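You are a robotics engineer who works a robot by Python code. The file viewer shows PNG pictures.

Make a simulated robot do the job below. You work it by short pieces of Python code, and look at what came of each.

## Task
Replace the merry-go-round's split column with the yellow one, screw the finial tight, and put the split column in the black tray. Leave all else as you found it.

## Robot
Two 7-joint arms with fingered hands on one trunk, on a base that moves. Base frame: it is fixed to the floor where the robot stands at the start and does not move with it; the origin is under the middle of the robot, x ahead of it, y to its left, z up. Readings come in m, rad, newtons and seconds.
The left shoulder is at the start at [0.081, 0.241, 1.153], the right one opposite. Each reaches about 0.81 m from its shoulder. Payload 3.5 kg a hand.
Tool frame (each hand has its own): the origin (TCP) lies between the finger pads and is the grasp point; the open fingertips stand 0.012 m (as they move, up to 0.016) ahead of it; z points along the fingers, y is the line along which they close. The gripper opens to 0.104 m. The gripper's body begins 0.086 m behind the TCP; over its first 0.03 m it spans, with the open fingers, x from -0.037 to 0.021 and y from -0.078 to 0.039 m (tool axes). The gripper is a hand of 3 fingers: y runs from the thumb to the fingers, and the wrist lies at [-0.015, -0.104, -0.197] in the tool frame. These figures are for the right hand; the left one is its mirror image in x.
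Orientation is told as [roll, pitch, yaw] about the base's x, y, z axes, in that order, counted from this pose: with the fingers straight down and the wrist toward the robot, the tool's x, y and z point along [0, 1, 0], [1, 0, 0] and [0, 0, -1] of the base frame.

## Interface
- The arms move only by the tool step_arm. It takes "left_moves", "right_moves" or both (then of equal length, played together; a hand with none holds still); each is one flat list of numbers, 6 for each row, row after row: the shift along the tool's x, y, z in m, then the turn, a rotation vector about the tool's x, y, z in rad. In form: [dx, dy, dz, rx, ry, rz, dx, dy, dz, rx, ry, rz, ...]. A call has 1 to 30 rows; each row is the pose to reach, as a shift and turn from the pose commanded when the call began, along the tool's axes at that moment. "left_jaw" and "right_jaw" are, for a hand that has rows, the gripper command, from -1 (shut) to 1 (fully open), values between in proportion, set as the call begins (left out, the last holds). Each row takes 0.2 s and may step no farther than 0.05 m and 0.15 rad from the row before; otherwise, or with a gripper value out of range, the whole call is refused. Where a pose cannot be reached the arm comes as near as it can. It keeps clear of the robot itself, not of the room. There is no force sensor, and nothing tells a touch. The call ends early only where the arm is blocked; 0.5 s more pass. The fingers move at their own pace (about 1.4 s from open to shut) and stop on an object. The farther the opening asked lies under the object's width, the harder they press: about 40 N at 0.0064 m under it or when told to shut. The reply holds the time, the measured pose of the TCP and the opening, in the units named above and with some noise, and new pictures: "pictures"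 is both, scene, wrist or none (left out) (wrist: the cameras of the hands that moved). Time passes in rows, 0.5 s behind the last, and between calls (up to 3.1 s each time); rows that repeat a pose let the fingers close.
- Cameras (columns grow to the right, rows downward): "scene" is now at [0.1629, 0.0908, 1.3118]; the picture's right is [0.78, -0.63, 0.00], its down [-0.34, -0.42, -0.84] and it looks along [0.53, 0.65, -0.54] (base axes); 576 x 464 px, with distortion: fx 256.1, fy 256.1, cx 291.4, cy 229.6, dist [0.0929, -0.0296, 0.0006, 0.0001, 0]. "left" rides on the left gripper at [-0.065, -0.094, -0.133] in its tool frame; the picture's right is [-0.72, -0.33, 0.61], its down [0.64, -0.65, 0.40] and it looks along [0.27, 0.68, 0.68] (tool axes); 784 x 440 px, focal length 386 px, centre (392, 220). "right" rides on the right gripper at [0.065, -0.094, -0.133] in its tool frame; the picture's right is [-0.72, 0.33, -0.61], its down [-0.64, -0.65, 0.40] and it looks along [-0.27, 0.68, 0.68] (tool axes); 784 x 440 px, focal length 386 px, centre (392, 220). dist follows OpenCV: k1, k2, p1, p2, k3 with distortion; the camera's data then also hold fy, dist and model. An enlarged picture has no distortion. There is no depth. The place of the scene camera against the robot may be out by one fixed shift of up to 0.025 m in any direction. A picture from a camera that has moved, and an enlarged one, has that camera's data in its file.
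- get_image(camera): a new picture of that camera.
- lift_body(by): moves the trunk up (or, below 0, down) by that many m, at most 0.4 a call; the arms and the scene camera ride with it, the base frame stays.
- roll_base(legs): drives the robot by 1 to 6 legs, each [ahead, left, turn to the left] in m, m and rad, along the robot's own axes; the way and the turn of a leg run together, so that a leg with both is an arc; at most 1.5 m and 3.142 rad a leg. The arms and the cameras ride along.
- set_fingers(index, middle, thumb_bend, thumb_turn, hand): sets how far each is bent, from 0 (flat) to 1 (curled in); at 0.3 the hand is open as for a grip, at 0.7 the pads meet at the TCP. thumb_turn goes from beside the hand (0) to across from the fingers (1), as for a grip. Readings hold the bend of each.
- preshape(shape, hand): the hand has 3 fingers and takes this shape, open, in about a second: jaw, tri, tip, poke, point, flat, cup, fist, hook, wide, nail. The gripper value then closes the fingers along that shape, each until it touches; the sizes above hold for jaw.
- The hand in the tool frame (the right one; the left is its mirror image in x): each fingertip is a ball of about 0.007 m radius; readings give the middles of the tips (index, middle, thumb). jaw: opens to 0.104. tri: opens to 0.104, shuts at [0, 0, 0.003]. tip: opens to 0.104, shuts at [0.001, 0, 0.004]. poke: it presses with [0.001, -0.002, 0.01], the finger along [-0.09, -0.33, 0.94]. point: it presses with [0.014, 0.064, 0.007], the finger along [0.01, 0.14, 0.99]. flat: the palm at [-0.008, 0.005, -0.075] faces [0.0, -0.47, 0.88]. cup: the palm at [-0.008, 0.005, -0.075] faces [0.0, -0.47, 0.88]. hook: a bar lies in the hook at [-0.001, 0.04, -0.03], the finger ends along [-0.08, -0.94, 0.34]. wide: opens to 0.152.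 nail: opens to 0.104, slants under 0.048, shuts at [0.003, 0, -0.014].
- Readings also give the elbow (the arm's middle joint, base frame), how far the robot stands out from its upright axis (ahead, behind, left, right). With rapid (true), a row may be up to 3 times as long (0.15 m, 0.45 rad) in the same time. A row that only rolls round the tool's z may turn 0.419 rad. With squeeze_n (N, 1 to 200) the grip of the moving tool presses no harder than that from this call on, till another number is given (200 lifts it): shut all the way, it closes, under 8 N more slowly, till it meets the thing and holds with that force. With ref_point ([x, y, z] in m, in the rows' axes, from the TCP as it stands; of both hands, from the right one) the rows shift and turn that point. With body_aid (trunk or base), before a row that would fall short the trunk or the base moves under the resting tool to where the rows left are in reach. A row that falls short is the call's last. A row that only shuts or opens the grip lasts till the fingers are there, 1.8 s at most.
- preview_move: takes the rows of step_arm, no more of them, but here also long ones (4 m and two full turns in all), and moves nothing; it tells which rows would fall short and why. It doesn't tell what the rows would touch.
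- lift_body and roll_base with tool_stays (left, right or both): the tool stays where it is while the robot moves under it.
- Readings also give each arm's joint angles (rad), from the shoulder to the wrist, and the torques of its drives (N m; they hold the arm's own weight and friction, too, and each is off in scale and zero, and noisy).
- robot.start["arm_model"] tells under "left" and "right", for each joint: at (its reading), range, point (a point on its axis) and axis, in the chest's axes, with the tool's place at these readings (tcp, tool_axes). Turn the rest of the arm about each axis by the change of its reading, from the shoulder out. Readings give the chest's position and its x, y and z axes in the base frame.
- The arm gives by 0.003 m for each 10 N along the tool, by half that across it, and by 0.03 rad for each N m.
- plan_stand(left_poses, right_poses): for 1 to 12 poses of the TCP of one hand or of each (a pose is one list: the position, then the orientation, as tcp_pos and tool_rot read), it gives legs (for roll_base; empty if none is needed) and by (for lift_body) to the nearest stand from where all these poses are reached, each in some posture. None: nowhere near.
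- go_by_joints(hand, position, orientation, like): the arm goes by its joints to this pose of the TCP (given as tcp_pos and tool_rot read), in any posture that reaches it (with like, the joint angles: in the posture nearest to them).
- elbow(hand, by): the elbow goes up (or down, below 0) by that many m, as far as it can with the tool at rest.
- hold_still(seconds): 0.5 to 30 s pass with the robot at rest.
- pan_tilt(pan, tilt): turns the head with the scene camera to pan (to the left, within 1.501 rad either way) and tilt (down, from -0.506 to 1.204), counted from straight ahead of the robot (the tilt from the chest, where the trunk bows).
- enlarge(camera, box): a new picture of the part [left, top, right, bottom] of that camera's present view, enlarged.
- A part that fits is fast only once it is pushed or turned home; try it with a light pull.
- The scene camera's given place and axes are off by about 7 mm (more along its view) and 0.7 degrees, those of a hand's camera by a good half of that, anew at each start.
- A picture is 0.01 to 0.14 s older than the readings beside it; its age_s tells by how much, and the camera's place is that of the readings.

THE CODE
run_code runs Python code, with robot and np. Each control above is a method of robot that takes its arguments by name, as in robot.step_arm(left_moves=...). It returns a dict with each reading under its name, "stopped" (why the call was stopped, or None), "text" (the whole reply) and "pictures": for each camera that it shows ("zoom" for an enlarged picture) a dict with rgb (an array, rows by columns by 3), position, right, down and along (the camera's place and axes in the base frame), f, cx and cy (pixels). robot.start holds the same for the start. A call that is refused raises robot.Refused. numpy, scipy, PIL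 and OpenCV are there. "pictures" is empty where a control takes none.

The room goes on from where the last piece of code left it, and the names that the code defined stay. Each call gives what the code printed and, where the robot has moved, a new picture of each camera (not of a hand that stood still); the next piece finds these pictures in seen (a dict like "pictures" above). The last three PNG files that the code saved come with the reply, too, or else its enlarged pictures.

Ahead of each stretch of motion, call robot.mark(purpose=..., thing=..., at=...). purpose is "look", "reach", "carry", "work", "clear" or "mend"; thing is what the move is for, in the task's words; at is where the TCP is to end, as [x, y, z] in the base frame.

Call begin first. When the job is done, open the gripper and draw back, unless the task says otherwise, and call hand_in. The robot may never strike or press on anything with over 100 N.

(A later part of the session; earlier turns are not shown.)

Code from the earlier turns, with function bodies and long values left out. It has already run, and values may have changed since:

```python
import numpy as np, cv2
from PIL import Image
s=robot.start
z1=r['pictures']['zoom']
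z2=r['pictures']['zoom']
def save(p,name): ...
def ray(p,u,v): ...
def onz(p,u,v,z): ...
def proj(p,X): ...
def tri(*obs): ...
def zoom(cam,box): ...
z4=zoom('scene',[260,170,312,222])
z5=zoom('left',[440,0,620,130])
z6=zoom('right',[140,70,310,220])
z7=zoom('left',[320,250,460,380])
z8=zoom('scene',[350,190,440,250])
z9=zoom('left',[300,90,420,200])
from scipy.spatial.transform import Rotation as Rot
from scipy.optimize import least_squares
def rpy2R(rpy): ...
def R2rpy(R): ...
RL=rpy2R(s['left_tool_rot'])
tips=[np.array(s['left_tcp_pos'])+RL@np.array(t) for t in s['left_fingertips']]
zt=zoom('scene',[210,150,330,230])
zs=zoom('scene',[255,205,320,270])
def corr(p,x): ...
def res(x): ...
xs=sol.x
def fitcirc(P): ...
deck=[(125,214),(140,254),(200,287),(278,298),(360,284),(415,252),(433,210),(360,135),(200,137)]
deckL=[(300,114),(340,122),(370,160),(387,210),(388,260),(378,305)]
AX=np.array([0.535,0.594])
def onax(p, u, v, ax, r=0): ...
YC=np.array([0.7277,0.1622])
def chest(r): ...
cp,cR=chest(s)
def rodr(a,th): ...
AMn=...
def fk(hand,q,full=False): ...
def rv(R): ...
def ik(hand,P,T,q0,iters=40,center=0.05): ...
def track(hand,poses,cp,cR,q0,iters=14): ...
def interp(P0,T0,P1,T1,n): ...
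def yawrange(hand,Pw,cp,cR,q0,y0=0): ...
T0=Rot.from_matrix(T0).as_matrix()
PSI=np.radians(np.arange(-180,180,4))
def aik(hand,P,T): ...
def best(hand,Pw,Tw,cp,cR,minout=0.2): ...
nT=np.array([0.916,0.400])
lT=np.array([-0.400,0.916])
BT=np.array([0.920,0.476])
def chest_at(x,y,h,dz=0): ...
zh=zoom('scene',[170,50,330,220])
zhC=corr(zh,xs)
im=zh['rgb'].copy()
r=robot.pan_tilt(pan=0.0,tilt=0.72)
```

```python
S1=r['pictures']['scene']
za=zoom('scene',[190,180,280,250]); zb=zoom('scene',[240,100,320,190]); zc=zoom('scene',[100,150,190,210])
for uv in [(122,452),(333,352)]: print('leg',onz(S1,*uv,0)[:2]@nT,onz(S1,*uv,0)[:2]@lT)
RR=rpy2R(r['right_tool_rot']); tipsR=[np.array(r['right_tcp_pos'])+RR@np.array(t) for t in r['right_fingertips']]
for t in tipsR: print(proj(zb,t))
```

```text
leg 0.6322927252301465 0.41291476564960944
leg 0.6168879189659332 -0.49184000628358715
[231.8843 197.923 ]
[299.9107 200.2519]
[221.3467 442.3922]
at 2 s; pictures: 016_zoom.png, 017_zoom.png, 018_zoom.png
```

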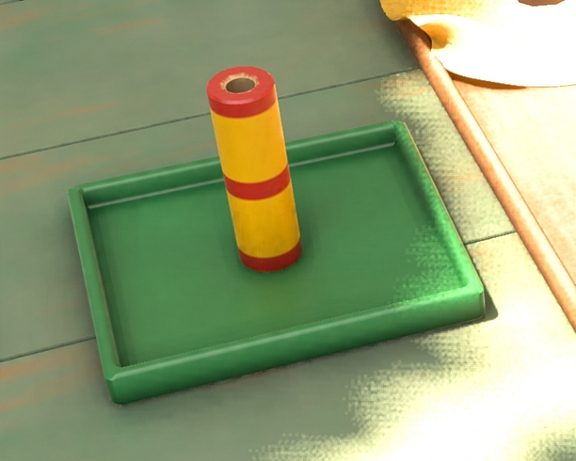

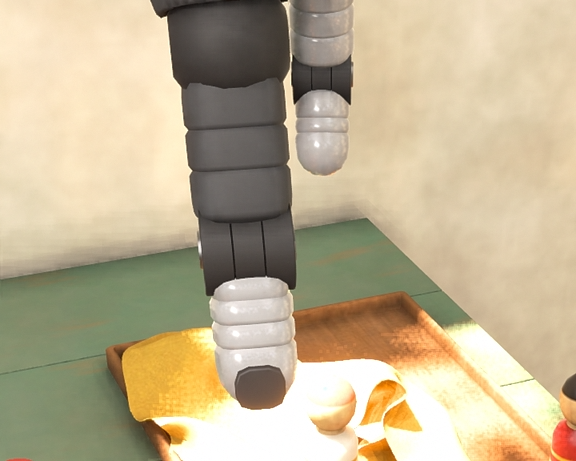

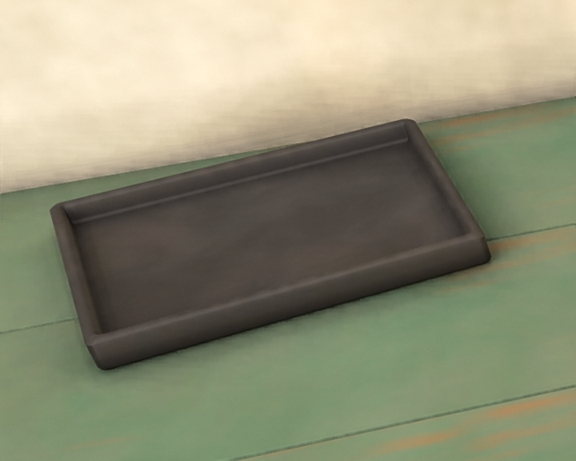

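```python
def tag(p,cam,h=0.0): p['cam']=cam; p['h']=h; return p
for p in (z1,z2,z4,z8,zt,zs,zh,za,zb,zc,S1): tag(p,'scene')
for p in (z5,z7,z9): tag(p,'left')
tag(z6,'right')
CAL=np.zeros(21)
def C(p,x=None):
    x=CAL if x is None else x
    i={'scene':0,'left':6,'right':12}[p['cam']]
    M=np.c_[p['right'],p['down'],p['along']]; q=dict(p)
    q['position']=p['position']+M@x[i:i+3]
    if i==0: q['position']=q['position']+Rot.from_euler('z',p['h']).apply(x[18:21])
    M=M@Rot.from_rotvec(x[i+3:i+6]).as_matrix()
    q['right'],q['down'],q['along']=M.T
    return q
KN=[(zt,453,210,tips[0]),(zt,419,195,tips[1]),(zt,110,312,tips[2]),(zb,322,150,tipsR[1]),(zb,256,366,tipsR[2])]
MU=[[(z2,316,122),(z5,312.5,91),(z6,478,136),(za,240,85)],[(z2,78,265),(z5,412,372),(z6,190,267),(za,116,374)],[(z2,107,116),(z5,197,327),(z6,295,61),(za,76,192)],[(z2,443,397),(z5,603,85),(z6,535,408),(za,477,286)],
 [(z8,437,172),(z9,356,76),(zc,409,122)],[(z8,456,297),(z9,512,75),(zc,479,236)],[(zs,310,273),(z7,362,239)],[(zs,453,347),(z7,437,128)]]
PRI=np.r_[[.004,.004,.007],[.008]*3,[.0025,.0025,.004],[.005]*3,[.0025,.0025,.004],[.005]*3,[.012]*3]
def perp(p,u,v,X):
    o,d=ray(p,u,v); return (X-o)-d*((X-o)@d)
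def resid(x):
    out=[]
    for p,u,v,X in KN: out+=list(perp(C(p,x),u,v,X)/0.001)
    for m in MU:
        obs=[(C(p,x),u,v) for p,u,v in m]; X,_=tri(*obs)
        for o in obs: out+=list(perp(*o,X)/0.001)
    return np.r_[out,x/PRI]
def T3(*m): return tri(*[(C(p),u,v) for p,u,v in m])
def recal():
    global CAL
    so=least_squares(resid,CAL,x_scale=PRI); CAL=so.x; print('cal',CAL.reshape(7,3),np.sqrt(np.mean(so.fun**2)))
recal()
for m in MU: print(T3(*m))
for z in (0.87,0.875,0.88):
    print(z,fitcirc([onz(C(zs),u,v,z) for u,v in deck]),fitcirc([onz(C(z7),u,v,z) for u,v in deckL]))
print('black',[onz(C(zc),u,v,0.85) for u,v in [(60,208),(409,122),(479,236),(97,338)]])
```

```text
cal [[-0.002   0.0013 -0.0032]
 [-0.0058  0.0022 -0.0059]
 [-0.0002  0.0007 -0.0006]
 [-0.0025  0.0034 -0.0027]
 [-0.0012 -0.0001 -0.0002]
 [ 0.001  -0.0021 -0.0033]
 [-0.0173  0.0036 -0.0044]] 0.3911511215837393
(array([0.7231, 0.1635, 0.9294]), [0.0004, 0.0004, 0.0003, 0.0003])
(array([0.6374, 0.2077, 0.855 ]), [0.0012, 0.0006, 0.0005, 0.0009])
(array([0.7522, 0.2516, 0.8553]), [0.0001, 0.0003, 0.0004, 0.0004])
(array([0.6905, 0.0736, 0.8537]), [0.0003, 0.0006, 0.0006, 0.0011])
(array([1.0046, 0.4421, 0.8564]), [0.0006, 0.0002, 0.0004])
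(array([0.8998, 0.3724, 0.8532]), [0.0001, 0.0006, 0.0006])
(array([0.5053, 0.5417, 0.8827]), [0.0003, 0.0003])
(array([0.5576, 0.513 , 0.8372]), [0.0002, 0.0002])
0.87 (array([0.5361, 0.6017]), np.float64(0.0660866082248219), np.float64(0.0010893336776061913)) (array([0.5348, 0.5977]), np.float64(0.06673199009049569), np.float64(0.0010058984838524632))
0.875 (array([0.5316, 0.5959]), np.float64(0.06533233545830983), np.float64(0.0010769006787157975)) (array([0.5311, 0.5942]), np.float64(0.06592328564701283), np.float64(0.0009937083098083554))
0.88 (array([0.5271, 0.5901]), np.float64(0.06457806269179596), np.float64(0.0010644676798287622)) (array([0.5275, 0.5907]), np.float64(0.06511458120352359), np.float64(0.0009815181357661629))
black [array([0.9273, 0.5869, 0.85  ]), array([1.0171, 0.4491, 0.85  ]), array([0.9037, 0.3745, 0.85  ]), array([0.8166, 0.514 , 0.85  ])]
at 2 s; pictures: none, as the robot has not moved
```

```python
x0,y0,h0=r['robot x, y, heading']
tgt=0.235*nT+0.16*lT; th=0.62
d=tgt-[x0,y0]; V=np.array([[np.sin(th),-(1-np.cos(th))],[1-np.cos(th),np.sin(th)]])/th
leg=np.linalg.solve(V,d); print(tgt,leg)
robot.mark(purpose='reach',thing='finial',at=[0.528,0.591,1.037])
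r=robot.roll_base(legs=[[float(leg[0]),float(leg[1]),th]])
print(r['text'])
```

```text
[0.1513 0.2406] [0.2245 0.1884]
t: 4.0
left_tcp_pos: [0.2177, 0.7383, 1.1496]
left_tool_rot: [-0.002, -0.001, 0.607]
left_gripper_width: 0.1039
left_shape: jaw
left_bend: [0.3, 0.3, 0.3, 0.97]
left_fingertips: [[-0.0067, 0.0582, 0.0027], [0.011, 0.0591, 0.0042], [-0.0001, -0.0588, 0.0021]]
left_joint angles: [0.457, 1.471, 0.688, 2.33, 1.731, -1.871, 0.733]
left_joint torques: [3.78, 8.77, 3.24, -1.54, -0.33, 0.4, 0.04]
left_elbow: [-0.0677, 0.7531, 1.1457]
right_tcp_pos: [0.5317, 0.534, 1.1631]
right_tool_rot: [-0.001, 0.001, 0.609]
right_gripper_width: 0.1035
right_shape: jaw
right_bend: [0.3, 0.3, 0.3, 0.97]
right_fingertips: [[0.006, 0.0584, 0.0034], [-0.0111, 0.0589, 0.0042], [0.0003, -0.0588, 0.002]]
right_joint angles: [2.065, 0.127, -1.222, 1.669, -1.876, 1.892, -1.707]
right_joint torques: [11.89, 0.85, 6.57, -2.09, -0.58, 0.08, 0.04]
right_elbow: [0.601, 0.2474, 1.2589]
trunk travel left (down, up): [-0.25, 0.504]
robot x, y, heading: [0.1595, 0.2441, 0.609]
stands out: [0.549, 0.24, 0.611, 0.311]
chest position: [0.209, 0.2796, 1.1565]
chest axes: [[0.8083, 0.5633, -0.1712], [-0.5718, 0.8204, -0.0004], [0.1402, 0.0982, 0.9852]]
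head pan, tilt: [0.0, 0.723]
at 4 s; pictures: scene, right, left
```

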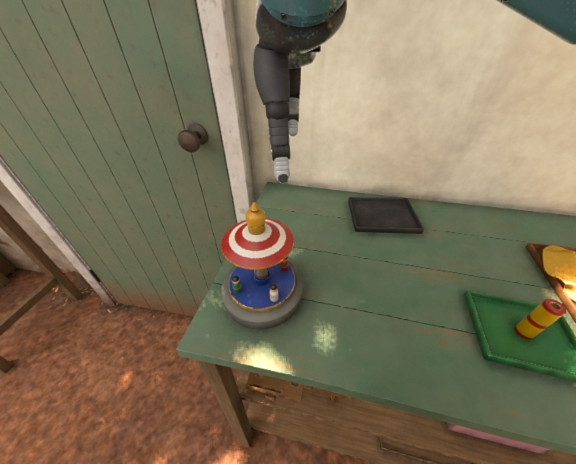

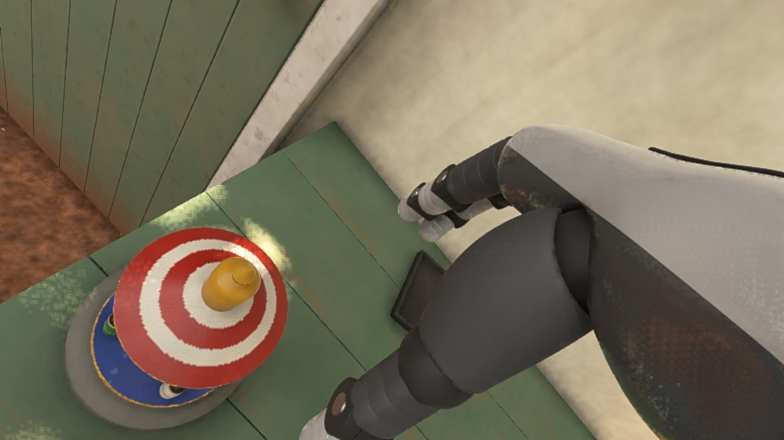

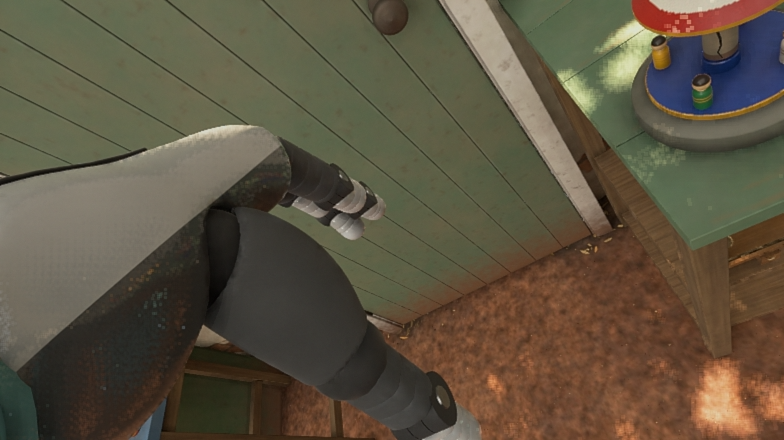

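```python
H=r['robot x, y, heading'][2]
def zoom(cam,box,name=None):
    p=tag(robot.enlarge(camera=cam,box=[int(round(b)) for b in box])['pictures']['zoom'],cam,H)
    if name: save(p,name)
    return p
b1=zoom('scene',[205,195,315,330]); b2=zoom('right',[100,215,310,400]); b3=zoom('left',[620,0,784,160])
```

```text
at 4 s; pictures: 021_zoom.png, 022_zoom.png, 023_zoom.png
```

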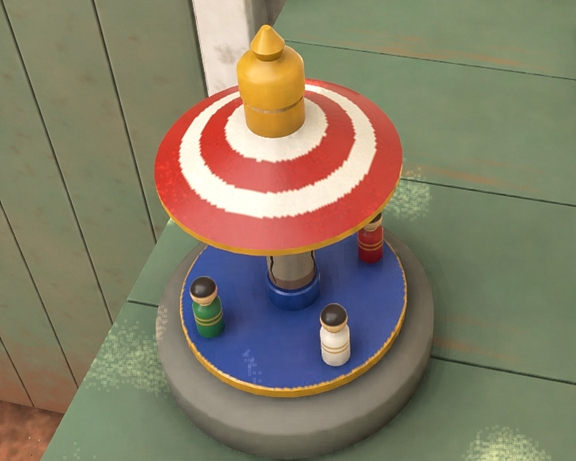

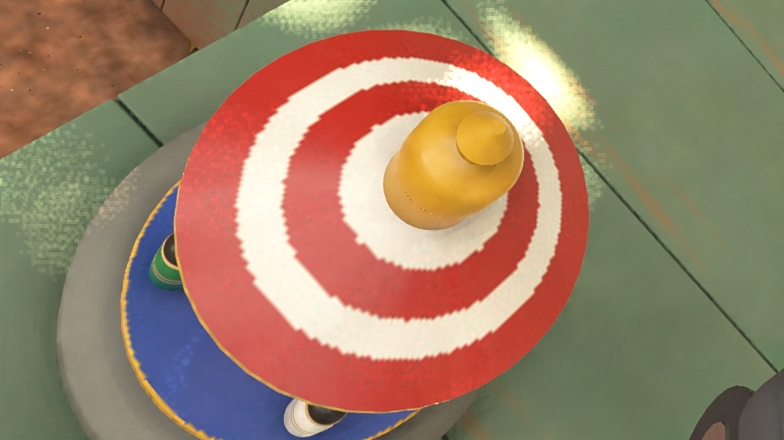

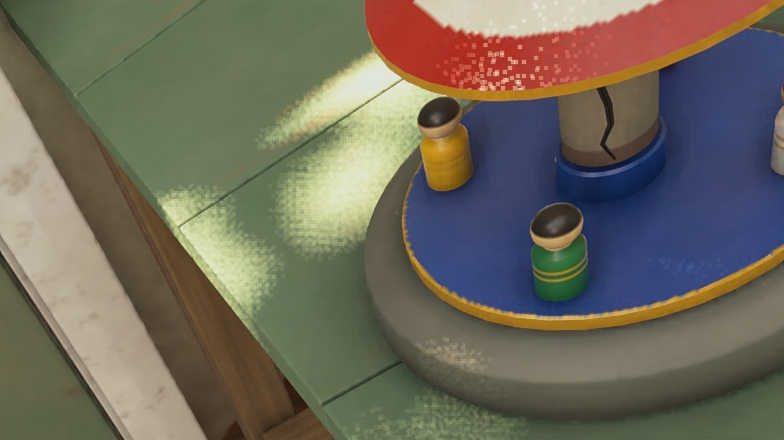

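```python
MU+=[[(z4,287,42),(b1,266,28),(b2,497,127)],[(zs,156,156),(b1,205,291),(b3,556,226)],[(b1,129,301),(b2,117,98),(b3,323,404)],[(zs,310,206),(b1,334,318)],[(z4,288,74),(b1,267,48),(b2,485,138)]]
b4=zoom('scene',[500,280,576,360]); b5=zoom('scene',[335,185,435,245])
recal()
for m in MU: print(T3(*m))
roofR=[(176,230),(192,150),(260,68),(390,30),(500,62),(570,135),(589,215),(560,325),(470,392),(360,410),(250,372),(195,305)]
roofS=[(156,160),(165,198),(210,236),(280,249),(350,232),(392,192),(402,155),(380,108),(190,108)]
roofL=[(366,10),(385,55),(440,83),(500,91),(600,79),(700,44),(760,12)]
for z in (0.975,0.98,0.985):
    print(z,[fitcirc([onz(C(p),u,v,z) for u,v in pts]) for p,pts in ((b2,roofR),(b1,roofS),(b3,roofL))])
```

```text
cal [[-0.0064  0.0003 -0.0034]
 [-0.0142  0.0158  0.0011]
 [ 0.0032 -0.0012 -0.0043]
 [ 0.0028  0.0127  0.0017]
 [ 0.0015  0.0055  0.0032]
 [-0.0015 -0.0067 -0.0084]
 [-0.0162  0.0057 -0.0031]] 0.7461689153444636
(array([0.7075, 0.1556, 0.9376]), [0.0002, 0.0004, 0.0008, 0.0008])
(array([0.625 , 0.1992, 0.8644]), [0.002, 0.0011, 0.0015, 0.0011])
(array([0.7365, 0.2408, 0.8646]), [0.0002, 0.0001, 0.0002, 0.0003])
(array([0.675 , 0.0683, 0.8642]), [0.0011, 0.0009, 0.001, 0.0015])
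(array([0.9925, 0.426 , 0.8594]), [0.0009, 0.0004, 0.0007])
(array([0.8859, 0.358 , 0.8587]), [0.0001, 0.0007, 0.0008])
(array([0.4983, 0.5271, 0.891 ]), [0.0002, 0.0002])
(array([0.5493, 0.4985, 0.8461]), [0.0006, 0.0006])
(array([0.5228, 0.5756, 1.0662]), [0.0006, 0.0016, 0.0011])
(array([0.4771, 0.5949, 0.9181]), [0.0012, 0.0017, 0.0006])
(array([0.481 , 0.6772, 0.8401]), [0.0018, 0.0019, 0.0016])
(array([0.4977, 0.5253, 0.9238]), [0.0007, 0.0007])
(array([0.5229, 0.5758, 1.0561]), [0.0006, 0.0012, 0.0008])
0.975 [(array([0.527 , 0.5778]), np.float64(0.06254005600320311), np.float64(0.0017917978993907957)), (array([0.5356, 0.5849]), np.float64(0.06266416243814871), np.float64(0.0013639554933514014)), (array([0.5424, 0.5707]), np.float64(0.064062089761962), np.float64(0.00041539621495094436))]
0.98 [(array([0.5253, 0.577 ]), np.float64(0.061551854804113924), np.float64(0.0017634855353499887)), (array([0.5319, 0.5813]), np.float64(0.06168210285738162), np.float64(0.001342579869581674)), (array([0.5365, 0.5716]), np.float64(0.06302605509725549), np.float64(0.00040867828115209726))]
0.985 [(array([0.5236, 0.5762]), np.float64(0.060563653605032984), np.float64(0.001735173171301431)), (array([0.5282, 0.5777]), np.float64(0.06070004327661238), np.float64(0.0013212042458125087)), (array([0.5306, 0.5725]), np.float64(0.061990020432532565), np.float64(0.0004019603473473729))]
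at 4 s; pictures: 024_zoom.png, 025_zoom.png
```

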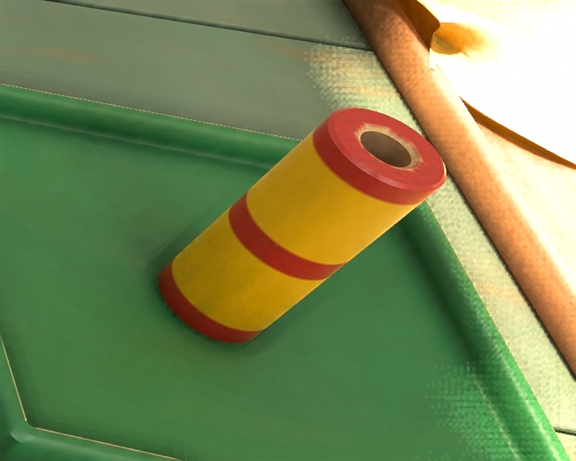

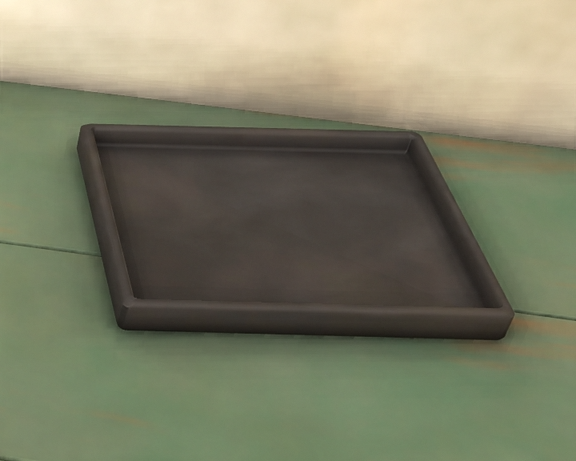

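```python
def C(p,x=None):
    x=CAL if x is None else x
    i={'scene':0,'left':6,'right':12}[p['cam']]
    M=np.c_[p['right'],p['down'],p['along']]; q=dict(p)
    pos=p['position']+M@x[i:i+3]
    if i==0: pos=pos+rodr(np.array([0,0,1.]),p['h'])@x[18:21]+np.r_[x[24:26],0]
    M=M@cv2.Rodrigues(np.array(x[i+3:i+6]))[0]
    if p['h']==0 and not p.get('raw'):
        Rz=rodr(np.array([0,0,1.]),x[23]); pos=Rz@pos+np.r_[x[21:23],0]; M=Rz@M
    q['position']=pos; q['right'],q['down'],q['along']=M.T
    return q
KN=[(dict(p,raw=True),u,v,X) for p,u,v,X in KN]
CAL=np.zeros(27); PRI=np.r_[[.004,.004,.007],[.008]*3,[.0025,.0025,.004],[.005]*3,[.0025,.0025,.004],[.005]*3,[.012]*3,[.006,.006,.01],[.012,.012,.001]]
def recal():
    global CAL
    so=least_squares(resid,CAL,x_scale=PRI); CAL=so.x; print('cal',CAL.reshape(-1,3),np.sqrt(np.mean(so.fun**2)))
MU[0].append((b4,385,148)); MU[4].append((b5,414,135)); MU[5].append((b5,507,311))
MU.append([(z8,128,128),(zc,60,208),(b5,87,128)]); MU.append([(z8,110,243),(zc,97,338),(b5,127,302)])
b6=zoom('scene',[255,100,335,190])
RR=rpy2R(r['right_tool_rot']); tipsR2=[np.array(r['right_tcp_pos'])+RR@np.array(t) for t in r['right_fingertips']]
recal()
for m in MU: print(T3(*m))
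for t in tipsR2: print(proj(C(b6),t))
for z in (0.975,0.98,0.985):
    print(z,[fitcirc([onz(C(p),u,v,z) for u,v in pts]) for p,pts in ((b2,roofR),(b1,roofS),(b3,roofL))])
```

```text
cal [[-0.0022  0.0013 -0.0041]
 [-0.0042  0.003  -0.0062]
 [ 0.0002  0.0006 -0.0027]
 [-0.0023  0.0022 -0.0022]
 [-0.0015 -0.0007  0.0017]
 [ 0.0004 -0.0023 -0.0024]
 [ 0.0012  0.0009 -0.0051]
 [ 0.0003 -0.001   0.0017]
 [-0.0187  0.0027  0.    ]] 0.3743750508057566
(array([0.7219, 0.1631, 0.9309]), [0.0004, 0.0004, 0.0003, 0.0003, 0.0002])
(array([0.6372, 0.2073, 0.8557]), [0.0013, 0.0009, 0.0008, 0.0007])
(array([0.7517, 0.2512, 0.8562]), [0.0002, 0.0003, 0.0004, 0.0006])
(array([0.6897, 0.0735, 0.8551]), [0.0004, 0.0006, 0.0003, 0.0011])
(array([1.0075, 0.4438, 0.8559]), [0.0008, 0.0005, 0.0007, 0.0007])
(array([0.8976, 0.3717, 0.8554]), [0.0002, 0.0009, 0.0009, 0.0006])
(array([0.505 , 0.542 , 0.8827]), [0.0, 0.0])
(array([0.5573, 0.5131, 0.8374]), [0.0004, 0.0004])
(array([0.5217, 0.5838, 1.0672]), [0.0002, 0.0003, 0.0002])
(array([0.4766, 0.6045, 0.9171]), [0.0002, 0.0003, 0.0002])
(array([0.4803, 0.6875, 0.84  ]), [0.0002, 0.0008, 0.0009])
(array([0.5017, 0.5384, 0.9178]), [0.0001, 0.0001])
(array([0.5219, 0.584 , 1.057 ]), [0.0004, 0.0006, 0.0002])
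(array([0.9179, 0.5804, 0.8557]), [0.0006, 0.0001, 0.0005])
(array([0.8088, 0.509 , 0.8544]), [0.0008, 0.001, 0.0002])
[214.0286 153.1288]
[280.1244 155.9128]
[224.281  375.6782]
0.975 [(array([0.5272, 0.5857]), np.float64(0.06306254622736471), np.float64(0.0017303632320772588)), (array([0.5348, 0.5961]), np.float64(0.06308131675052389), np.float64(0.0015414151840317941)), (array([0.5416, 0.5798]), np.float64(0.06445552152511204), np.float64(0.000437657381046036))]
0.98 [(array([0.5254, 0.5849]), np.float64(0.06207134683475003), np.float64(0.0017031658687187284)), (array([0.5311, 0.5924]), np.float64(0.06208539277334214), np.float64(0.0015170794152174344)), (array([0.5357, 0.5805]), np.float64(0.06341297261958652), np.float64(0.0004305784029731141))]
0.985 [(array([0.5237, 0.5841]), np.float64(0.061080147442153135), np.float64(0.001675968505343392)), (array([0.5273, 0.5887]), np.float64(0.06108946879615335), np.float64(0.0014927436464079805)), (array([0.5297, 0.5813]), np.float64(0.06237042371405588), np.float64(0.0004234994248992416))]
at 4 s; pictures: 026_zoom.png
```

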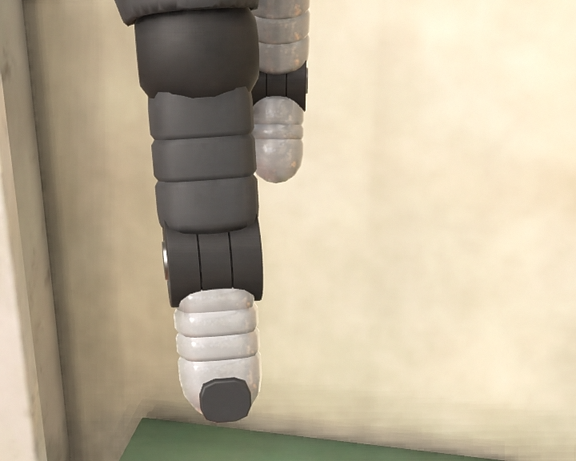

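```python
KN+=[(b6,277,157,tipsR2[1]),(b6,221,378,tipsR2[2])]
RL2=rpy2R(r['left_tool_rot']); tipsL2=[np.array(r['left_tcp_pos'])+RL2@np.array(t) for t in r['left_fingertips']]
f1=zoom('right',[380,170,480,260]); f2=zoom('left',[304,170,404,260])
def draw(p,pts,name,rad=None):
    im=p['rgb'].copy(); q=C(p)
    for X in pts:
        u,v=proj(q,X); cv2.drawMarker(im,(int(round(u)),int(round(v))),(0,255,0),cv2.MARKER_CROSS,7,1)
        if rad: cv2.circle(im,(int(round(u)),int(round(v))),int(rad*q['f']/((X-q['position'])@q['along'])),(0,255,0),1)
        print(name,round(u,1),round(v,1))
    Image.fromarray(im).save(name)
draw(f1,tipsR2[:2],'a.png',0.007); draw(f2,tipsL2[:2],'b.png',0.007)
```

```text
a.png 306.0 185.2
a.png 408.2 282.6
b.png 492.7 162.8
b.png 392.0 261.3
at 4 s; pictures: a.png, b.png
```

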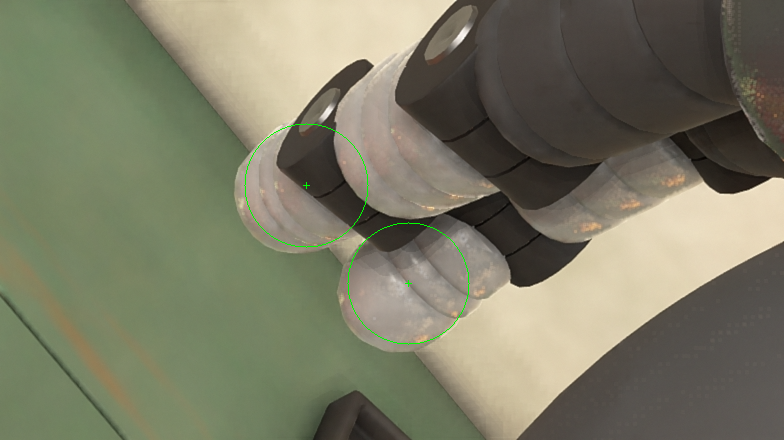

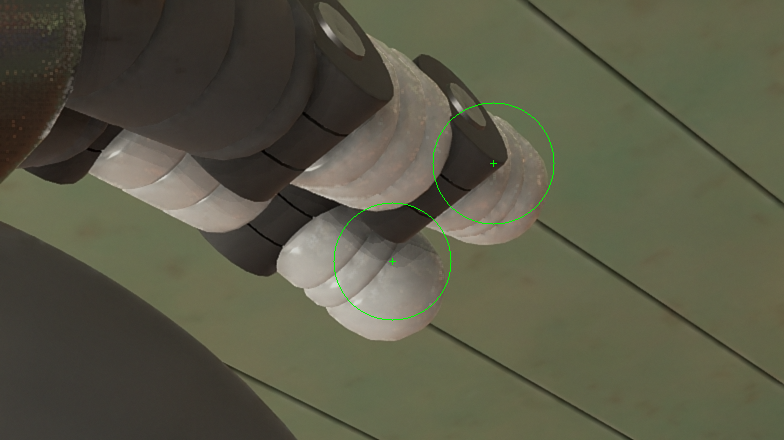

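```python
KN+=[(f1,298,190,tipsR2[0]),(f1,402,288,tipsR2[1]),(f2,484,181,tipsL2[0]),(f2,383,279,tipsL2[1])]
recal()
for i in (0,8,12,10,7): print(T3(*MU[i]))
AX=(T3(*MU[8])[0][:2]+T3(*MU[12])[0][:2])/2; YC=T3(*MU[0])[0][:2]
z4C=C(z4); zsC=C(zs)
for nm,(u,v,rr) in dict(tip=(287,39,0),fin_l=(237,120,0),fin_r=(339,120,0),fin_sh=(287,118,.0145),fin_bot=(287,173,.0145),hub_top=(287,180,.0135),hub_bot=(287,227,.0135),hub_l=(241,205,0),hub_r=(335,205,0),roof_l=(90,285,0),roof_r=(486,285,0),rim_top=(287,376,.06),rim_bot=(287,388,.06),col_l=(248,420,0),col_r=(330,420,0)).items():
    print(nm,onax(z4C,u,v,AX,rr))
for nm,(u,v,rr) in dict(collar_l=(243,185,0),collar_r=(315,185,0),collar_top_f=(279,198,.015),collar_bot_f=(279,222,.015),col_bot_f=(279,190,.0125),band=(279,101,0.0125),col_l=(248,130,0),col_r=(311,130,0),base_bot=(280,410,.079)).items():
    print(nm,onax(zsC,u,v,AX,rr))
for nm,(u,v,rr) in dict(fin_sh=(270,82,.0145),fin_bot=(272,110,.0145),hub_bot=(275,137,.0135),fin_l=(238,72,0),fin_r=(304,68,0),collar_bot=(294,309,.015),coll_l=(268,290,0),coll_r=(320,286,0)).items():
    print('b1',nm,onax(C(b1),u,v,AX,rr))
for nm,(u,v,rr) in dict(col_l=(559,120,0),col_r=(659,100,0),collar_bot=(600,200,.015)).items():
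    print('b3',nm,onax(C(b3),u,v,AX,rr))
```

```text
cal [[-0.0027  0.0012 -0.0042]
 [-0.0042  0.0044 -0.0057]
 [ 0.0013 -0.0014 -0.0026]
 [-0.0036  0.0013 -0.0015]
 [-0.0007 -0.0012  0.002 ]
 [-0.0006 -0.0025 -0.004 ]
 [ 0.0006 -0.0001 -0.0051]
 [ 0.0006 -0.0006  0.0013]
 [-0.018   0.0037  0.    ]] 0.3741535877653794
(array([0.7221, 0.1625, 0.9313]), [0.0003, 0.0004, 0.0002, 0.0004, 0.0002])
(array([0.5227, 0.5837, 1.0671]), [0.0002, 0.0002, 0.0002])
(array([0.5229, 0.5839, 1.0569]), [0.0005, 0.0006, 0.0001])
(array([0.481 , 0.6869, 0.8405]), [0.0004, 0.0009, 0.0009])
(array([0.5571, 0.5115, 0.8389]), [0.0002, 0.0002])
tip (np.float64(1.0678), np.float64(0.0002))
fin_l (np.float64(1.0431), np.float64(-0.0145))
fin_r (np.float64(1.0431), np.float64(0.0153))
fin_sh (np.float64(1.0499), np.float64(0.0001))
fin_bot (np.float64(1.0329), np.float64(0.0))
hub_top (np.float64(1.0302), np.float64(0.0))
hub_bot (np.float64(1.0153), np.float64(-0.0001))
hub_l (np.float64(1.016), np.float64(-0.0137))
hub_r (np.float64(1.0159), np.float64(0.0143))
roof_l (np.float64(0.9895), np.float64(-0.06))
roof_r (np.float64(0.9891), np.float64(0.0606))
rim_top (np.float64(0.9914), np.float64(-0.0003))
rim_bot (np.float64(0.9875), np.float64(-0.0003))
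col_l (np.float64(0.9417), np.float64(-0.0127))
col_r (np.float64(0.9416), np.float64(0.0132))
collar_l (np.float64(0.8956), np.float64(-0.0144))
collar_r (np.float64(0.8954), np.float64(0.0152))
collar_top_f (np.float64(0.8992), np.float64(0.0003))
collar_bot_f (np.float64(0.8874), np.float64(0.0003))
col_bot_f (np.float64(0.9014), np.float64(0.0004))
band (np.float64(0.9431), np.float64(0.0005))
col_l (np.float64(0.9221), np.float64(-0.012))
col_r (np.float64(0.922), np.float64(0.0134))
base_bot (np.float64(0.8427), np.float64(0.0003))
b1 fin_sh (np.float64(1.049), np.float64(-0.0008))
b1 fin_bot (np.float64(1.033), np.float64(-0.0013))
b1 hub_bot (np.float64(1.0158), np.float64(-0.0013))
b1 fin_l (np.float64(1.0449), np.float64(-0.0144))
b1 fin_r (np.float64(1.0434), np.float64(0.0149))
b1 collar_bot (np.float64(0.8873), np.float64(-0.0015))
b1 coll_l (np.float64(0.8879), np.float64(-0.0148))
b1 coll_r (np.float64(0.8852), np.float64(0.0145))
b3 col_l (np.float64(0.916), np.float64(-0.0131))
b3 col_r (np.float64(0.9132), np.float64(0.0131))
b3 collar_bot (np.float64(0.8873), np.float64(-0.0033))
at 4 s; pictures: none, as the robot has not moved
```

```python
last=r
def pose(hand,rr=None):
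    rr=rr or last; return np.array(rr[hand+'_tcp_pos']),rpy2R(rr[hand+'_tool_rot'])
CMD={h:pose(h) for h in ('left','right')}
def rows(hand,poses,base=None):
    P0,R0_=base or CMD[hand]; out=[]
    for P,R in poses: out+=list(R0_.T@(np.array(P)-P0))+list(Rot.from_matrix(R0_.T@R).as_rotvec())
    return [float(a) for a in out]
def down(yaw,roll=0,pitch=0): return rpy2R([roll,pitch,H+yaw])
def loc(x,y,z):
    return np.r_[np.array(last['robot x, y, heading'][:2])+rodr(np.array([0,0,1.]),H)[:2,:2]@[x,y],z]
def toloc(P): return np.r_[rodr(np.array([0,0,1.]),-H)[:2,:2]@(np.array(P[:2])-last['robot x, y, heading'][:2]),P[2]]
print(toloc([*AX,1.046]),toloc([*YC,0.93]),toloc([0.908,0.476,0.85]))
ps=[([*AX,1.11],down(-1.2)),([*AX,1.10],down(-2.4)),([*AX,1.046],down(-2.4))]+[([*AX,1.046],down(y)) for y in np.arange(-2.0,1.7,0.4)]
print(robot.preview_move(left_moves=rows('left',ps))['text'])
ps=[([*AX,1.11],down(-1.2)),([*AX,1.10],down(-2.0)),([*AX,1.046],down(-2.0))]+[([*AX,1.046],down(y)) for y in np.arange(-2.2,-3.5,-0.2)]
print(robot.preview_move(left_moves=rows('left',ps))['text'])
```

```text
[0.4924 0.0708 1.046 ] [ 0.4147 -0.3888  0.93  ] [ 0.7466 -0.238   0.85  ]
left hand would fall short: row 2, 3, 4, 5, 9, 10, 11, 12, 13 (row 2: joint 2 at its end (1 is at the shoulder); short by 0.006 m and 0.785 rad; the last pose is in reach with the trunk moved by 0.1 m; with body_aid the robot looks for a place from which the rows are in reach)
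left fingertips at the last pose, as now bent (base frame): [[0.492, 0.634, 1.042], [0.478, 0.625, 1.041], [0.557, 0.536, 1.043]]
left hand would fall short: row 2, 3, 4, 5, 6, 7, 8, 9, 10 (row 2: joint 2 at its end (1 is at the shoulder); short by 0.005 m and 0.384 rad; the last pose is in reach with the trunk moved by 0.05 m; with body_aid the robot looks for a place from which the rows are in reach)
left fingertips at the last pose, as now bent (base frame): [[0.465, 0.569, 1.042], [0.47, 0.553, 1.041], [0.577, 0.604, 1.043]]
at 4 s; pictures: scene
```

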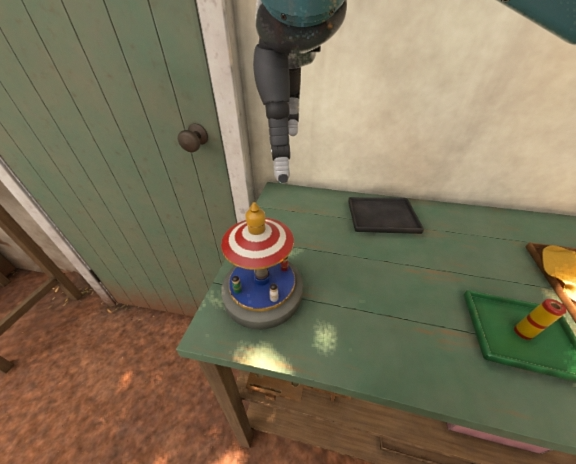

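```python
cp,cR=chest(last)
def fams(hand,Pw,Tw,cp=cp,cR=cR):
    o=aik(hand,cR.T@(np.array(Pw)-cp),cR.T@Tw)
    if o is None: return []
    q,E,mg=o; lab=np.zeros(len(q),int)
    for i in range(1,len(q)): lab[i]=lab[i-1]+(np.abs(q[i]-q[i-1]).max()>0.8)
    out=[]
    for l in np.unique(lab):
        m=lab==l; i=np.where(m,mg,-1).argmax(); out.append((round(mg[i],2),m.sum(),np.round(q[i],2),np.round(toloc(cp+cR@E[i]),2)))
    return out
for yaw in np.arange(-2.8,1.7,0.6):
    print('yaw',round(yaw,1))
    for f in fams('left',[*AX,1.046],down(yaw)): print('    ',*f)
```

```text
yaw -2.8
     0.18 11 [ 2.09  0.13 -1.97  0.93  2.63 -1.82 -2.03] [0.37 0.26 1.25]
     0.24 16 [ 2.22  0.05 -2.3   0.93 -0.24  1.76  0.96] [0.36 0.24 1.27]
yaw -2.2
     0.48 20 [ 1.94  0.41 -1.6   1.26  2.36 -1.52 -1.33] [0.36 0.34 1.21]
     0.6 26 [ 2.15  0.37 -1.97  1.26 -0.49  1.4   1.64] [0.35 0.33 1.26]
yaw -1.6
     0.79 26 [ 1.89  0.61 -1.49  1.61  2.07 -1.2  -0.63] [0.34 0.39 1.19]
     0.66 30 [ 2.18  0.58 -1.91  1.61 -0.76  0.99  2.33] [0.33 0.38 1.26]
     0.03 3 [-1.07  2.53  1.4   1.61  2.25 -1.07 -0.73] [0.33 0.39 1.23]
     0.03 3 [-1.07  2.53  1.4   1.61 -0.89  1.07  2.41] [0.33 0.39 1.23]
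yaw -1.0
     0.62 31 [ 1.63  0.64 -1.12  1.89  1.46 -1.33  0.23] [0.34 0.4  1.14]
     0.1 16 [ 1.83  0.69 -1.38  1.89 -1.57  1.16 -2.9 ] [0.33 0.41 1.18]
     0.09 3 [ 2.66  0.41 -2.48  1.89 -0.61  0.42  2.86] [0.27 0.35 1.36]
     0.12 7 [-1.03  2.45  1.41  1.89  1.73 -0.92  0.22] [0.32 0.41 1.24]
     0.08 5 [-1.03  2.45  1.41  1.89 -1.41  0.92 -2.92] [0.32 0.41 1.24]
yaw -0.4
     0.47 28 [ 1.79  0.6  -1.31  2.04  1.18 -1.48  1.02] [0.34 0.39 1.17]
     0.47 28 [ 1.79  0.6  -1.31  2.04 -1.96  1.48 -2.12] [0.34 0.39 1.17]
     0.05 4 [-1.08  2.51  1.51  2.04  1.3  -1.24  1.1 ] [0.33 0.4  1.23]
     0.05 4 [-1.08  2.51  1.51  2.04 -1.84  1.24 -2.04] [0.33 0.4  1.23]
yaw 0.2
     0.52 23 [ 2.28  0.4  -1.84  1.99  1.36 -1.45  1.78] [0.33 0.33 1.29]
     0.52 23 [ 2.28  0.4  -1.84  1.99 -1.78  1.45 -1.36] [0.33 0.33 1.29]
yaw 0.8
     0.13 3 [ 2.77 -0.14 -2.44  1.76  2.09 -1.11  2.09] [0.25 0.18 1.4 ]
     0.48 16 [ 2.45  0.12 -2.06  1.76  1.71 -1.53  2.24] [0.32 0.25 1.34]
     0.13 3 [ 2.77 -0.14 -2.44  1.76 -1.05  1.11 -1.05] [0.25 0.18 1.4 ]
     0.48 16 [ 2.45  0.12 -2.06  1.76 -1.43  1.53 -0.91] [0.32 0.25 1.34]
yaw 1.4
     0.31 14 [ 2.46 -0.09 -2.22  1.44  2.09 -1.67  2.53] [0.32 0.19 1.34]
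     0.31 14 [ 2.46 -0.09 -2.22  1.44 -1.05  1.67 -0.61] [0.32 0.19 1.34]
at 4 s; pictures: none, as the robot has not moved
```

```python
from scipy.interpolate import PchipInterpolator, CubicSpline
def path(start,wps,vmax=0.04,wmax=0.13,n=None,ease=True):
    """smooth path through waypoints (P,R); returns list of poses"""
    Ps=[np.array(start[0])]+[np.array(w[0],float) for w in wps]; Rs=[start[1]]+[w[1] for w in wps]
    seg=[max(np.linalg.norm(Ps[i+1]-Ps[i])/vmax,np.linalg.norm(Rot.from_matrix(Rs[i].T@Rs[i+1]).as_rotvec())/wmax,1e-3) for i in range(len(wps))]
    t=np.r_[0,np.cumsum(seg)]
    fP=PchipInterpolator(t,np.array(Ps))
    def Rat(a):
        i=min(np.searchsorted(t,a,side='right')-1,len(seg)-1); f=(a-t[i])/seg[i]
        return Rs[i]@Rot.from_rotvec(Rot.from_matrix(Rs[i].T@Rs[i+1]).as_rotvec()*f).as_matrix()
    N=n or max(1,int(np.ceil(t[-1])))
    while True:
        if ease and N>=4:
            w=np.ones(N); w[0]=0.55; w[-1]=0.35; w[-2]=0.75
        else: w=np.ones(N)
        a=np.cumsum(w)/w.sum()*t[-1]
        out=[(fP(x),Rat(x)) for x in a]; pr=[start]+out
        ok=all(np.linalg.norm(pr[i+1][0]-pr[i][0])<=min(0.048,vmax*1.25) and np.linalg.norm(Rot.from_matrix(pr[i][1].T@pr[i+1][1]).as_rotvec())<=max(0.147,wmax*1.05) for i in range(N))
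        if ok or n: return out
        N+=1
def prev(hand,ps):
    t=robot.preview_move(**{hand+'_moves':rows(hand,ps)})['text']; return t.split('\n')[0]
stroke=lambda y0,y1:[([*AX,1.046],down(y)) for y in np.linspace(y0,y1,5)]
for nm,wps in dict(A=[(loc(0.45,0.33,1.12),down(-0.3)),(loc(0.49,0.2,1.11),down(-1.4)),([*AX,1.10],down(-2.2))],
   B=[(loc(0.42,0.3,1.06),down(0)),(loc(0.49,0.2,1.11),down(-1.2)),([*AX,1.10],down(-2.2))],
   C=[(loc(0.42,0.2,1.12),down(0)),(loc(0.49,0.12,1.11),down(-1.0)),([*AX,1.10],down(-2.2))],
   D=[(loc(0.45,0.37,1.0),down(-0.3)),(loc(0.49,0.25,1.10),down(-1.4)),([*AX,1.10],down(-2.2))]).items():
    p=path(CMD['left'],wps); print(nm,len(p),prev('left',p+stroke(-2.2,1.0)))
```

```text
A 19 left hand would fall short: row 17, 18, 19, 20, 21, 23, 24 (row 17: joint 2 at its end (1 is at the shoulder); short by 0.019 m and 0.122 rad; the last pose is in reach with the trunk moved by 0.1 m; with body_aid the robot looks for a place from which the rows are in reach)
B 23 left hand would fall short: row 28 (row 28: the arm would meet the other arm; short by 0.0 m and 0.855 rad; the last pose is in reach with the trunk moved by 0.1 m; with body_aid the robot looks for a place from which the rows are in reach)
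C 24 left hand would fall short: row 20, 21, 22, 23, 24, 25, 26, 28, 29 (row 20: joint 2 at its end (1 is at the shoulder); short by 0.005 m and 0.087 rad; the last pose is in reach with the trunk moved by 0.1 m; with body_aid the robot looks for a place from which the rows are in reach)
D 24 left hand would fall short: row 29 (row 29: the arm would meet the other arm; short by 0.0 m and 0.855 rad; the last pose is in reach with the trunk moved by 0.1 m; with body_aid the robot looks for a place from which the rows are in reach)
at 4 s; pictures: scene
```

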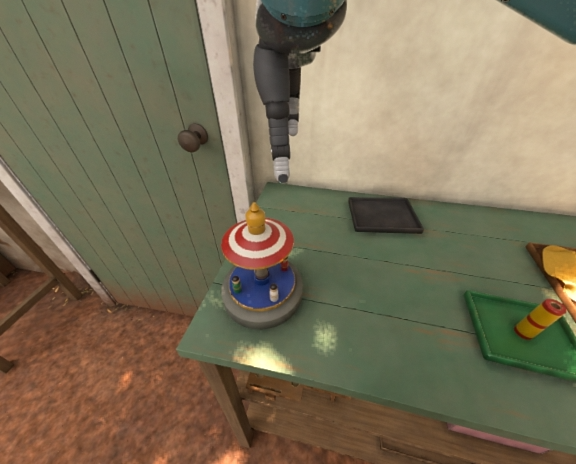

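```python
def handcam(hand,P,R):
    sg=1 if hand=='right' else -1
    p0=s['pictures'][hand]; P0,R0_=pose(hand,s)
    q=dict(f=p0['f'],cx=p0['cx'],cy=p0['cy'],position=np.array(P)+R@R0_.T@(p0['position']-P0))
    for k in ('right','down','along'): q[k]=R@R0_.T@p0[k]
    return q
for P,yaw in [(loc(0.47,-0.17,1.03),0.9),(loc(0.47,-0.17,1.03),0.5),(loc(0.50,-0.16,1.0),0.9),(loc(0.52,-0.16,1.02),1.2),(loc(0.52,-0.16,1.05),0.8)]:
    q=handcam('right',P,down(yaw)); print(toloc(P),yaw,toloc(q['position']),[proj(q,[*AX,z]).round() for z in (1.10,1.05,0.99,0.89)],[f[:3] for f in fams('right',P,down(yaw))])
wpsL=[(loc(0.43,0.32,1.06),down(-0.2)),(loc(0.49,0.2,1.105),down(-1.3)),([*AX,1.10],down(-2.3))]
pL=path(CMD['left'],wpsL); print(len(pL),prev('left',pL+stroke(-2.3,0.0)))
for P,R in pL: print(toloc(P),round(R2rpy(R)[2]-H,2))
```

```text
[ 0.47 -0.17  1.03] 0.9 [ 0.3619 -0.2029  1.1629] [array([ 407., -139.]), array([360., -63.]), array([317.,   7.]), array([266.,  88.])] [(np.float64(0.44), np.int64(25), array([ 2.38,  0.98, -2.09,  2.07,  1.82, -0.8 ,  0.11])), (np.float64(0.03), np.int64(7), array([ 1.63,  1.01, -1.17,  2.07, -1.58,  1.23, -2.97])), (np.float64(0.39), np.int64(12), array([-0.76,  2.16,  1.06,  2.07,  1.82, -0.8 ,  0.11])), (np.float64(0.11), np.int64(3), array([-0.35,  2.46,  0.47,  2.07, -0.78,  0.42,  2.88]))]
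[ 0.47 -0.17  1.03] 0.5 [ 0.3576 -0.1582  1.1629] [array([ 244., -282.]), array([ 209., -155.]), array([180., -51.]), array([150.,  61.])] [(np.float64(0.31), np.int64(24), array([ 2.52,  0.91, -2.21,  2.2 ,  1.47, -0.83,  0.83])), (np.float64(0.31), np.int64(24), array([ 2.52,  0.91, -2.21,  2.2 , -1.67,  0.83, -2.31])), (np.float64(0.31), np.int64(12), array([-0.62,  2.23,  0.93,  2.2 ,  1.47, -0.83,  0.83])), (np.float64(0.31), np.int64(12), array([-0.62,  2.23,  0.93,  2.2 , -1.67,  0.83, -2.31]))]
[ 0.5  -0.16  1.  ] 0.9 [ 0.3919 -0.1929  1.1329] [array([ 405., -236.]), array([ 349., -129.]), array([300., -38.]), array([247.,  64.])] [(np.float64(0.54), np.int64(28), array([ 2.21,  0.92, -2.01,  1.97,  1.74, -0.77,  0.1 ])), (np.float64(0.02), np.int64(1), array([ 0.96,  0.31, -0.2 ,  1.97, -2.19,  1.98,  2.98])), (np.float64(0.3), np.int64(11), array([-0.85,  2.25,  1.03,  1.97,  1.79, -0.71,  0.08])), (np.float64(0.08), np.int64(2), array([-0.52,  2.49,  0.54,  1.97, -0.87,  0.39,  2.92]))]
[ 0.52 -0.16  1.02] 1.2 [ 0.4265 -0.2234  1.1529] [array([ 447., -123.]), array([394., -48.]), array([347.,  19.]), array([291.,  98.])] [(np.float64(0.79), np.int64(28), array([ 1.97,  0.87, -1.68,  1.73,  1.97, -1.02, -0.42])), (np.float64(0.42), np.int64(28), array([ 2.27,  0.81, -2.09,  1.73, -0.91,  0.83,  2.59])), (np.float64(0.23), np.int64(10), array([-0.88,  2.33,  1.06,  1.73,  2.23, -0.83, -0.56])), (np.float64(0.23), np.int64(10), array([-0.88,  2.33,  1.06,  1.73, -0.91,  0.83,  2.59]))]
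[ 0.52 -0.16  1.05] 0.8 [ 0.4092 -0.182   1.1829] [array([ 276., -183.]), array([241., -87.]), array([210.,  -4.]), array([176.,  89.])] [(np.float64(0.63), np.int64(27), array([ 2.21,  0.89, -1.86,  1.88,  1.76, -0.92,  0.19])), (np.float64(0.08), np.int64(13), array([ 1.78,  0.89, -1.31,  1.88, -1.59,  1.21, -2.93])), (np.float64(0.29), np.int64(11), array([-0.85,  2.27,  1.17,  1.88,  1.81, -0.86,  0.17])), (np.float64(0.06), np.int64(4), array([-1.01,  2.24,  1.39,  1.88, -1.43,  0.98, -2.94]))]
22 every row is in reach
[0.3481 0.3642 1.1314] -0.03
[0.3786 0.3495 1.0991] -0.08
[0.4055 0.3352 1.0733] -0.14
[0.4265 0.3224 1.0604] -0.19
[0.4416 0.3109 1.061 ] -0.3
[0.4534 0.2986 1.0648] -0.42
[0.4627 0.2856 1.0706] -0.55
[0.4699 0.272  1.0777] -0.67
[0.4754 0.258  1.0853] -0.8
[0.4796 0.2437 1.0926] -0.92
[0.4832 0.2293 1.0988] -1.04
[0.4864 0.2149 1.1032] -1.17
[0.4898 0.2008 1.105 ] -1.29
[0.4931 0.1865 1.105 ] -1.42
[0.4955 0.1715 1.1049] -1.54
[0.497  0.156  1.1048] -1.67
[0.4977 0.14   1.1044] -1.79
[0.4976 0.1235 1.1038] -1.91
[0.4967 0.1067 1.103 ] -2.04
[0.495  0.0897 1.1018] -2.16
[0.4933 0.0768 1.1006] -2.26
[0.4924 0.0708 1.1   ] -2.3
at 4 s; pictures: scene
```

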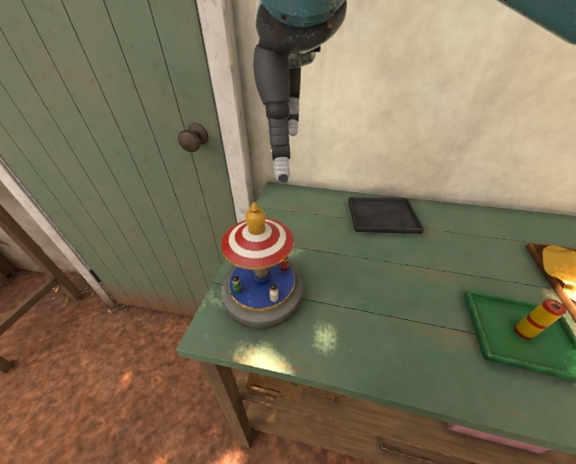

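```python
for P,yaw,pt in [(loc(0.50,-0.17,1.15),0.9,0),(loc(0.50,-0.17,1.10),0.9,-0.35),(loc(0.50,-0.17,1.12),0.8,-0.35),(loc(0.52,-0.16,1.10),0.9,-0.45)]:
    q=handcam('right',P,down(yaw,0,pt)); print(toloc(P),yaw,toloc(q['position']),[proj(q,[*AX,z]).round() for z in (1.10,1.05,0.99,0.89)],[f[:3] for f in fams('right',P,down(yaw,0,pt))])
WR=(loc(0.51,-0.17,1.11),down(0.85,0,-0.4))
pR=path(CMD['right'],[WR],n=12); pR+=[pR[-1]]*(len(pL)-len(pR))
st=stroke(-2.3,1.0)
print(robot.preview_move(left_moves=rows('left',pL+st),right_moves=rows('right',pR+[pR[-1]]*5))['text'])
```

```text
[ 0.5  -0.17  1.15] 0.9 [ 0.3919 -0.2029  1.2829] [array([275.,  -1.]), array([250.,  47.]), array([227.,  92.]), array([198., 148.])] [(np.float64(0.73), np.int64(24), array([ 2.16,  0.88, -1.47,  1.76,  1.89, -1.28,  0.05])), (np.float64(0.13), np.int64(5), array([ 2.79,  0.72, -2.36,  1.76, -0.7 ,  0.86,  2.87])), (np.float64(0.31), np.int64(14), array([-0.82,  2.26,  1.45,  1.76,  1.99, -1.17,  0.  ])), (np.float64(0.13), np.int64(6), array([-0.35,  2.42,  0.78,  1.76, -0.7 ,  0.86,  2.87]))]
[ 0.5  -0.17  1.1 ] 0.9 [ 0.3671 -0.2342  1.193 ] [array([260.,  17.]), array([226.,  68.]), array([190., 120.]), array([141., 193.])] [(np.float64(0.46), np.int64(28), array([ 2.46,  1.12, -2.09,  2.06,  1.97, -0.57, -0.09])), (np.float64(0.11), np.int64(3), array([ 2.74,  1.01, -2.45,  2.06, -0.9 ,  0.41,  2.85])), (np.float64(0.07), np.int64(2), array([-0.15,  2.49,  0.22,  2.06, -2.59, -0.32, -1.57])), (np.float64(0.46), np.int64(10), array([-0.48,  2.09,  0.79,  2.06,  2.14, -0.46, -0.21])), (np.float64(0.34), np.int64(9), array([-0.29,  2.23,  0.52,  2.06, -0.59,  0.32,  2.59]))]
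[ 0.5  -0.17  1.12] 0.8 [ 0.3613 -0.2206  1.213 ] [array([216.,  21.]), array([183.,  73.]), array([149., 127.]), array([103., 202.])] [(np.float64(0.42), np.int64(27), array([ 2.51,  1.12, -2.07,  2.09,  1.81, -0.61,  0.17])), (np.float64(0.09), np.int64(15), array([ 1.69,  1.12, -1.09,  2.09, -1.57,  0.98, -2.91])), (np.float64(0.07), np.int64(1), array([-0.08,  2.5 ,  0.23,  2.09, -2.77, -0.23, -1.29])), (np.float64(0.42), np.int64(11), array([-0.35,  2.13,  0.71,  2.09,  2.01, -0.43,  0.05])), (np.float64(0.23), np.int64(5), array([-0.15,  2.33,  0.4 ,  2.09, -0.52,  0.24,  2.67])), (np.float64(0.08), np.int64(4), array([-1.04,  1.98,  1.56,  2.09, -1.47,  0.79, -2.92]))]
[ 0.52 -0.16  1.1 ] 0.9 [ 0.3817 -0.2309  1.1792] [array([225.,  26.]), array([188.,  79.]), array([148., 136.]), array([ 92., 217.])] [(np.float64(0.48), np.int64(31), array([ 2.38,  1.11, -2.07,  2.03,  1.97, -0.44, -0.14])), (np.float64(0.16), np.int64(4), array([ 2.58,  1.05, -2.32,  2.03, -0.95,  0.33,  2.84])), (np.float64(0.1), np.int64(5), array([ 1.  ,  0.15,  0.14,  2.03, -2.14,  1.91,  2.88])), (np.float64(0.18), np.int64(3), array([-0.26,  2.38,  0.34,  2.03, -2.57, -0.24, -1.66])), (np.float64(0.48), np.int64(8), array([-0.65,  2.06,  0.94,  2.03,  2.07, -0.39, -0.21])), (np.float64(0.39), np.int64(10), array([-0.42,  2.18,  0.62,  2.03, -0.59,  0.25,  2.54]))]
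every row is in reach
left fingertips at the last pose, as now bent (base frame): [[0.525, 0.642, 1.042], [0.508, 0.642, 1.041], [0.524, 0.525, 1.043]]
right fingertips at the last pose, as now bent (base frame): [[0.675, 0.451, 1.129], [0.692, 0.45, 1.129], [0.669, 0.343, 1.084]]
at 4 s; pictures: scene
```

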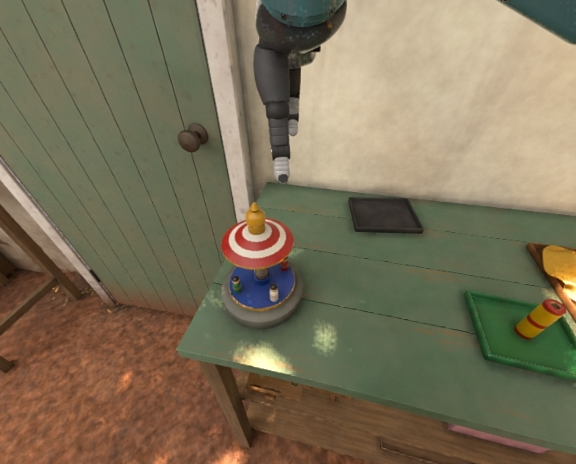

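```python
def jaw(w): return float(np.clip(2*w/0.104-1,-1,1))
def go(left=None,right=None,show=True,**kw):
    global last
    n=max(len(left or []),len(right or [])); a={}
    for h,ps in (('left',left),('right',right)):
        if ps: a[h+'_moves']=rows(h,list(ps)+[ps[-1]]*(n-len(ps)))
    rr=robot.step_arm(**a,**kw); last=rr
    for h,ps in (('left',left),('right',right)):
        if ps:
            CMD[h]=(np.array(ps[-1][0],float),ps[-1][1]); P,R=pose(h)
            if show: print(h,'t',rr['t'],'pos',P,'err mm',((P-CMD[h][0])*1000).round(1),'rot err',Rot.from_matrix(R@CMD[h][1].T).as_rotvec().round(3),'w',rr[h+'_gripper_width'],'\n   q',rr[h+'_joint angles'],'tau',rr[h+'_joint torques'],'\n   tips',rr[h+'_fingertips'])
    if rr['stopped']: print('STOPPED',rr['stopped'],rr['text'])
    return rr
WR=(loc(0.50,-0.17,1.15),down(0.9))
pR=path(CMD['right'],[WR],n=11)
t=robot.preview_move(left_moves=rows('left',pL+st),right_moves=rows('right',pR+[pR[-1]]*(len(pL)+5-len(pR))))['text']; print(t)
if t.startswith('every'):
    robot.mark(purpose='reach',thing='finial',at=[float(AX[0]),float(AX[1]),1.046])
    rr=go(left=pL,right=pR,left_jaw=jaw(0.056)); print(rr['text'])
```

```text
right hand would fall short: row 20, 21, 22, 23, 24, 25, 26, 27 (row 20: joint 7 at its end (1 is at the shoulder); short by 0.003 m and 0.035 rad; another posture of the arm reaches the last pose; with body_aid the robot looks for a place from which the rows are in reach)
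left fingertips at the last pose, as now bent (base frame): [[0.525, 0.642, 1.042], [0.508, 0.642, 1.041], [0.524, 0.525, 1.043]]
right fingertips at the last pose, as now bent (base frame): [[0.664, 0.448, 1.146], [0.682, 0.448, 1.145], [0.663, 0.331, 1.147]]
at 4 s; pictures: scene
```

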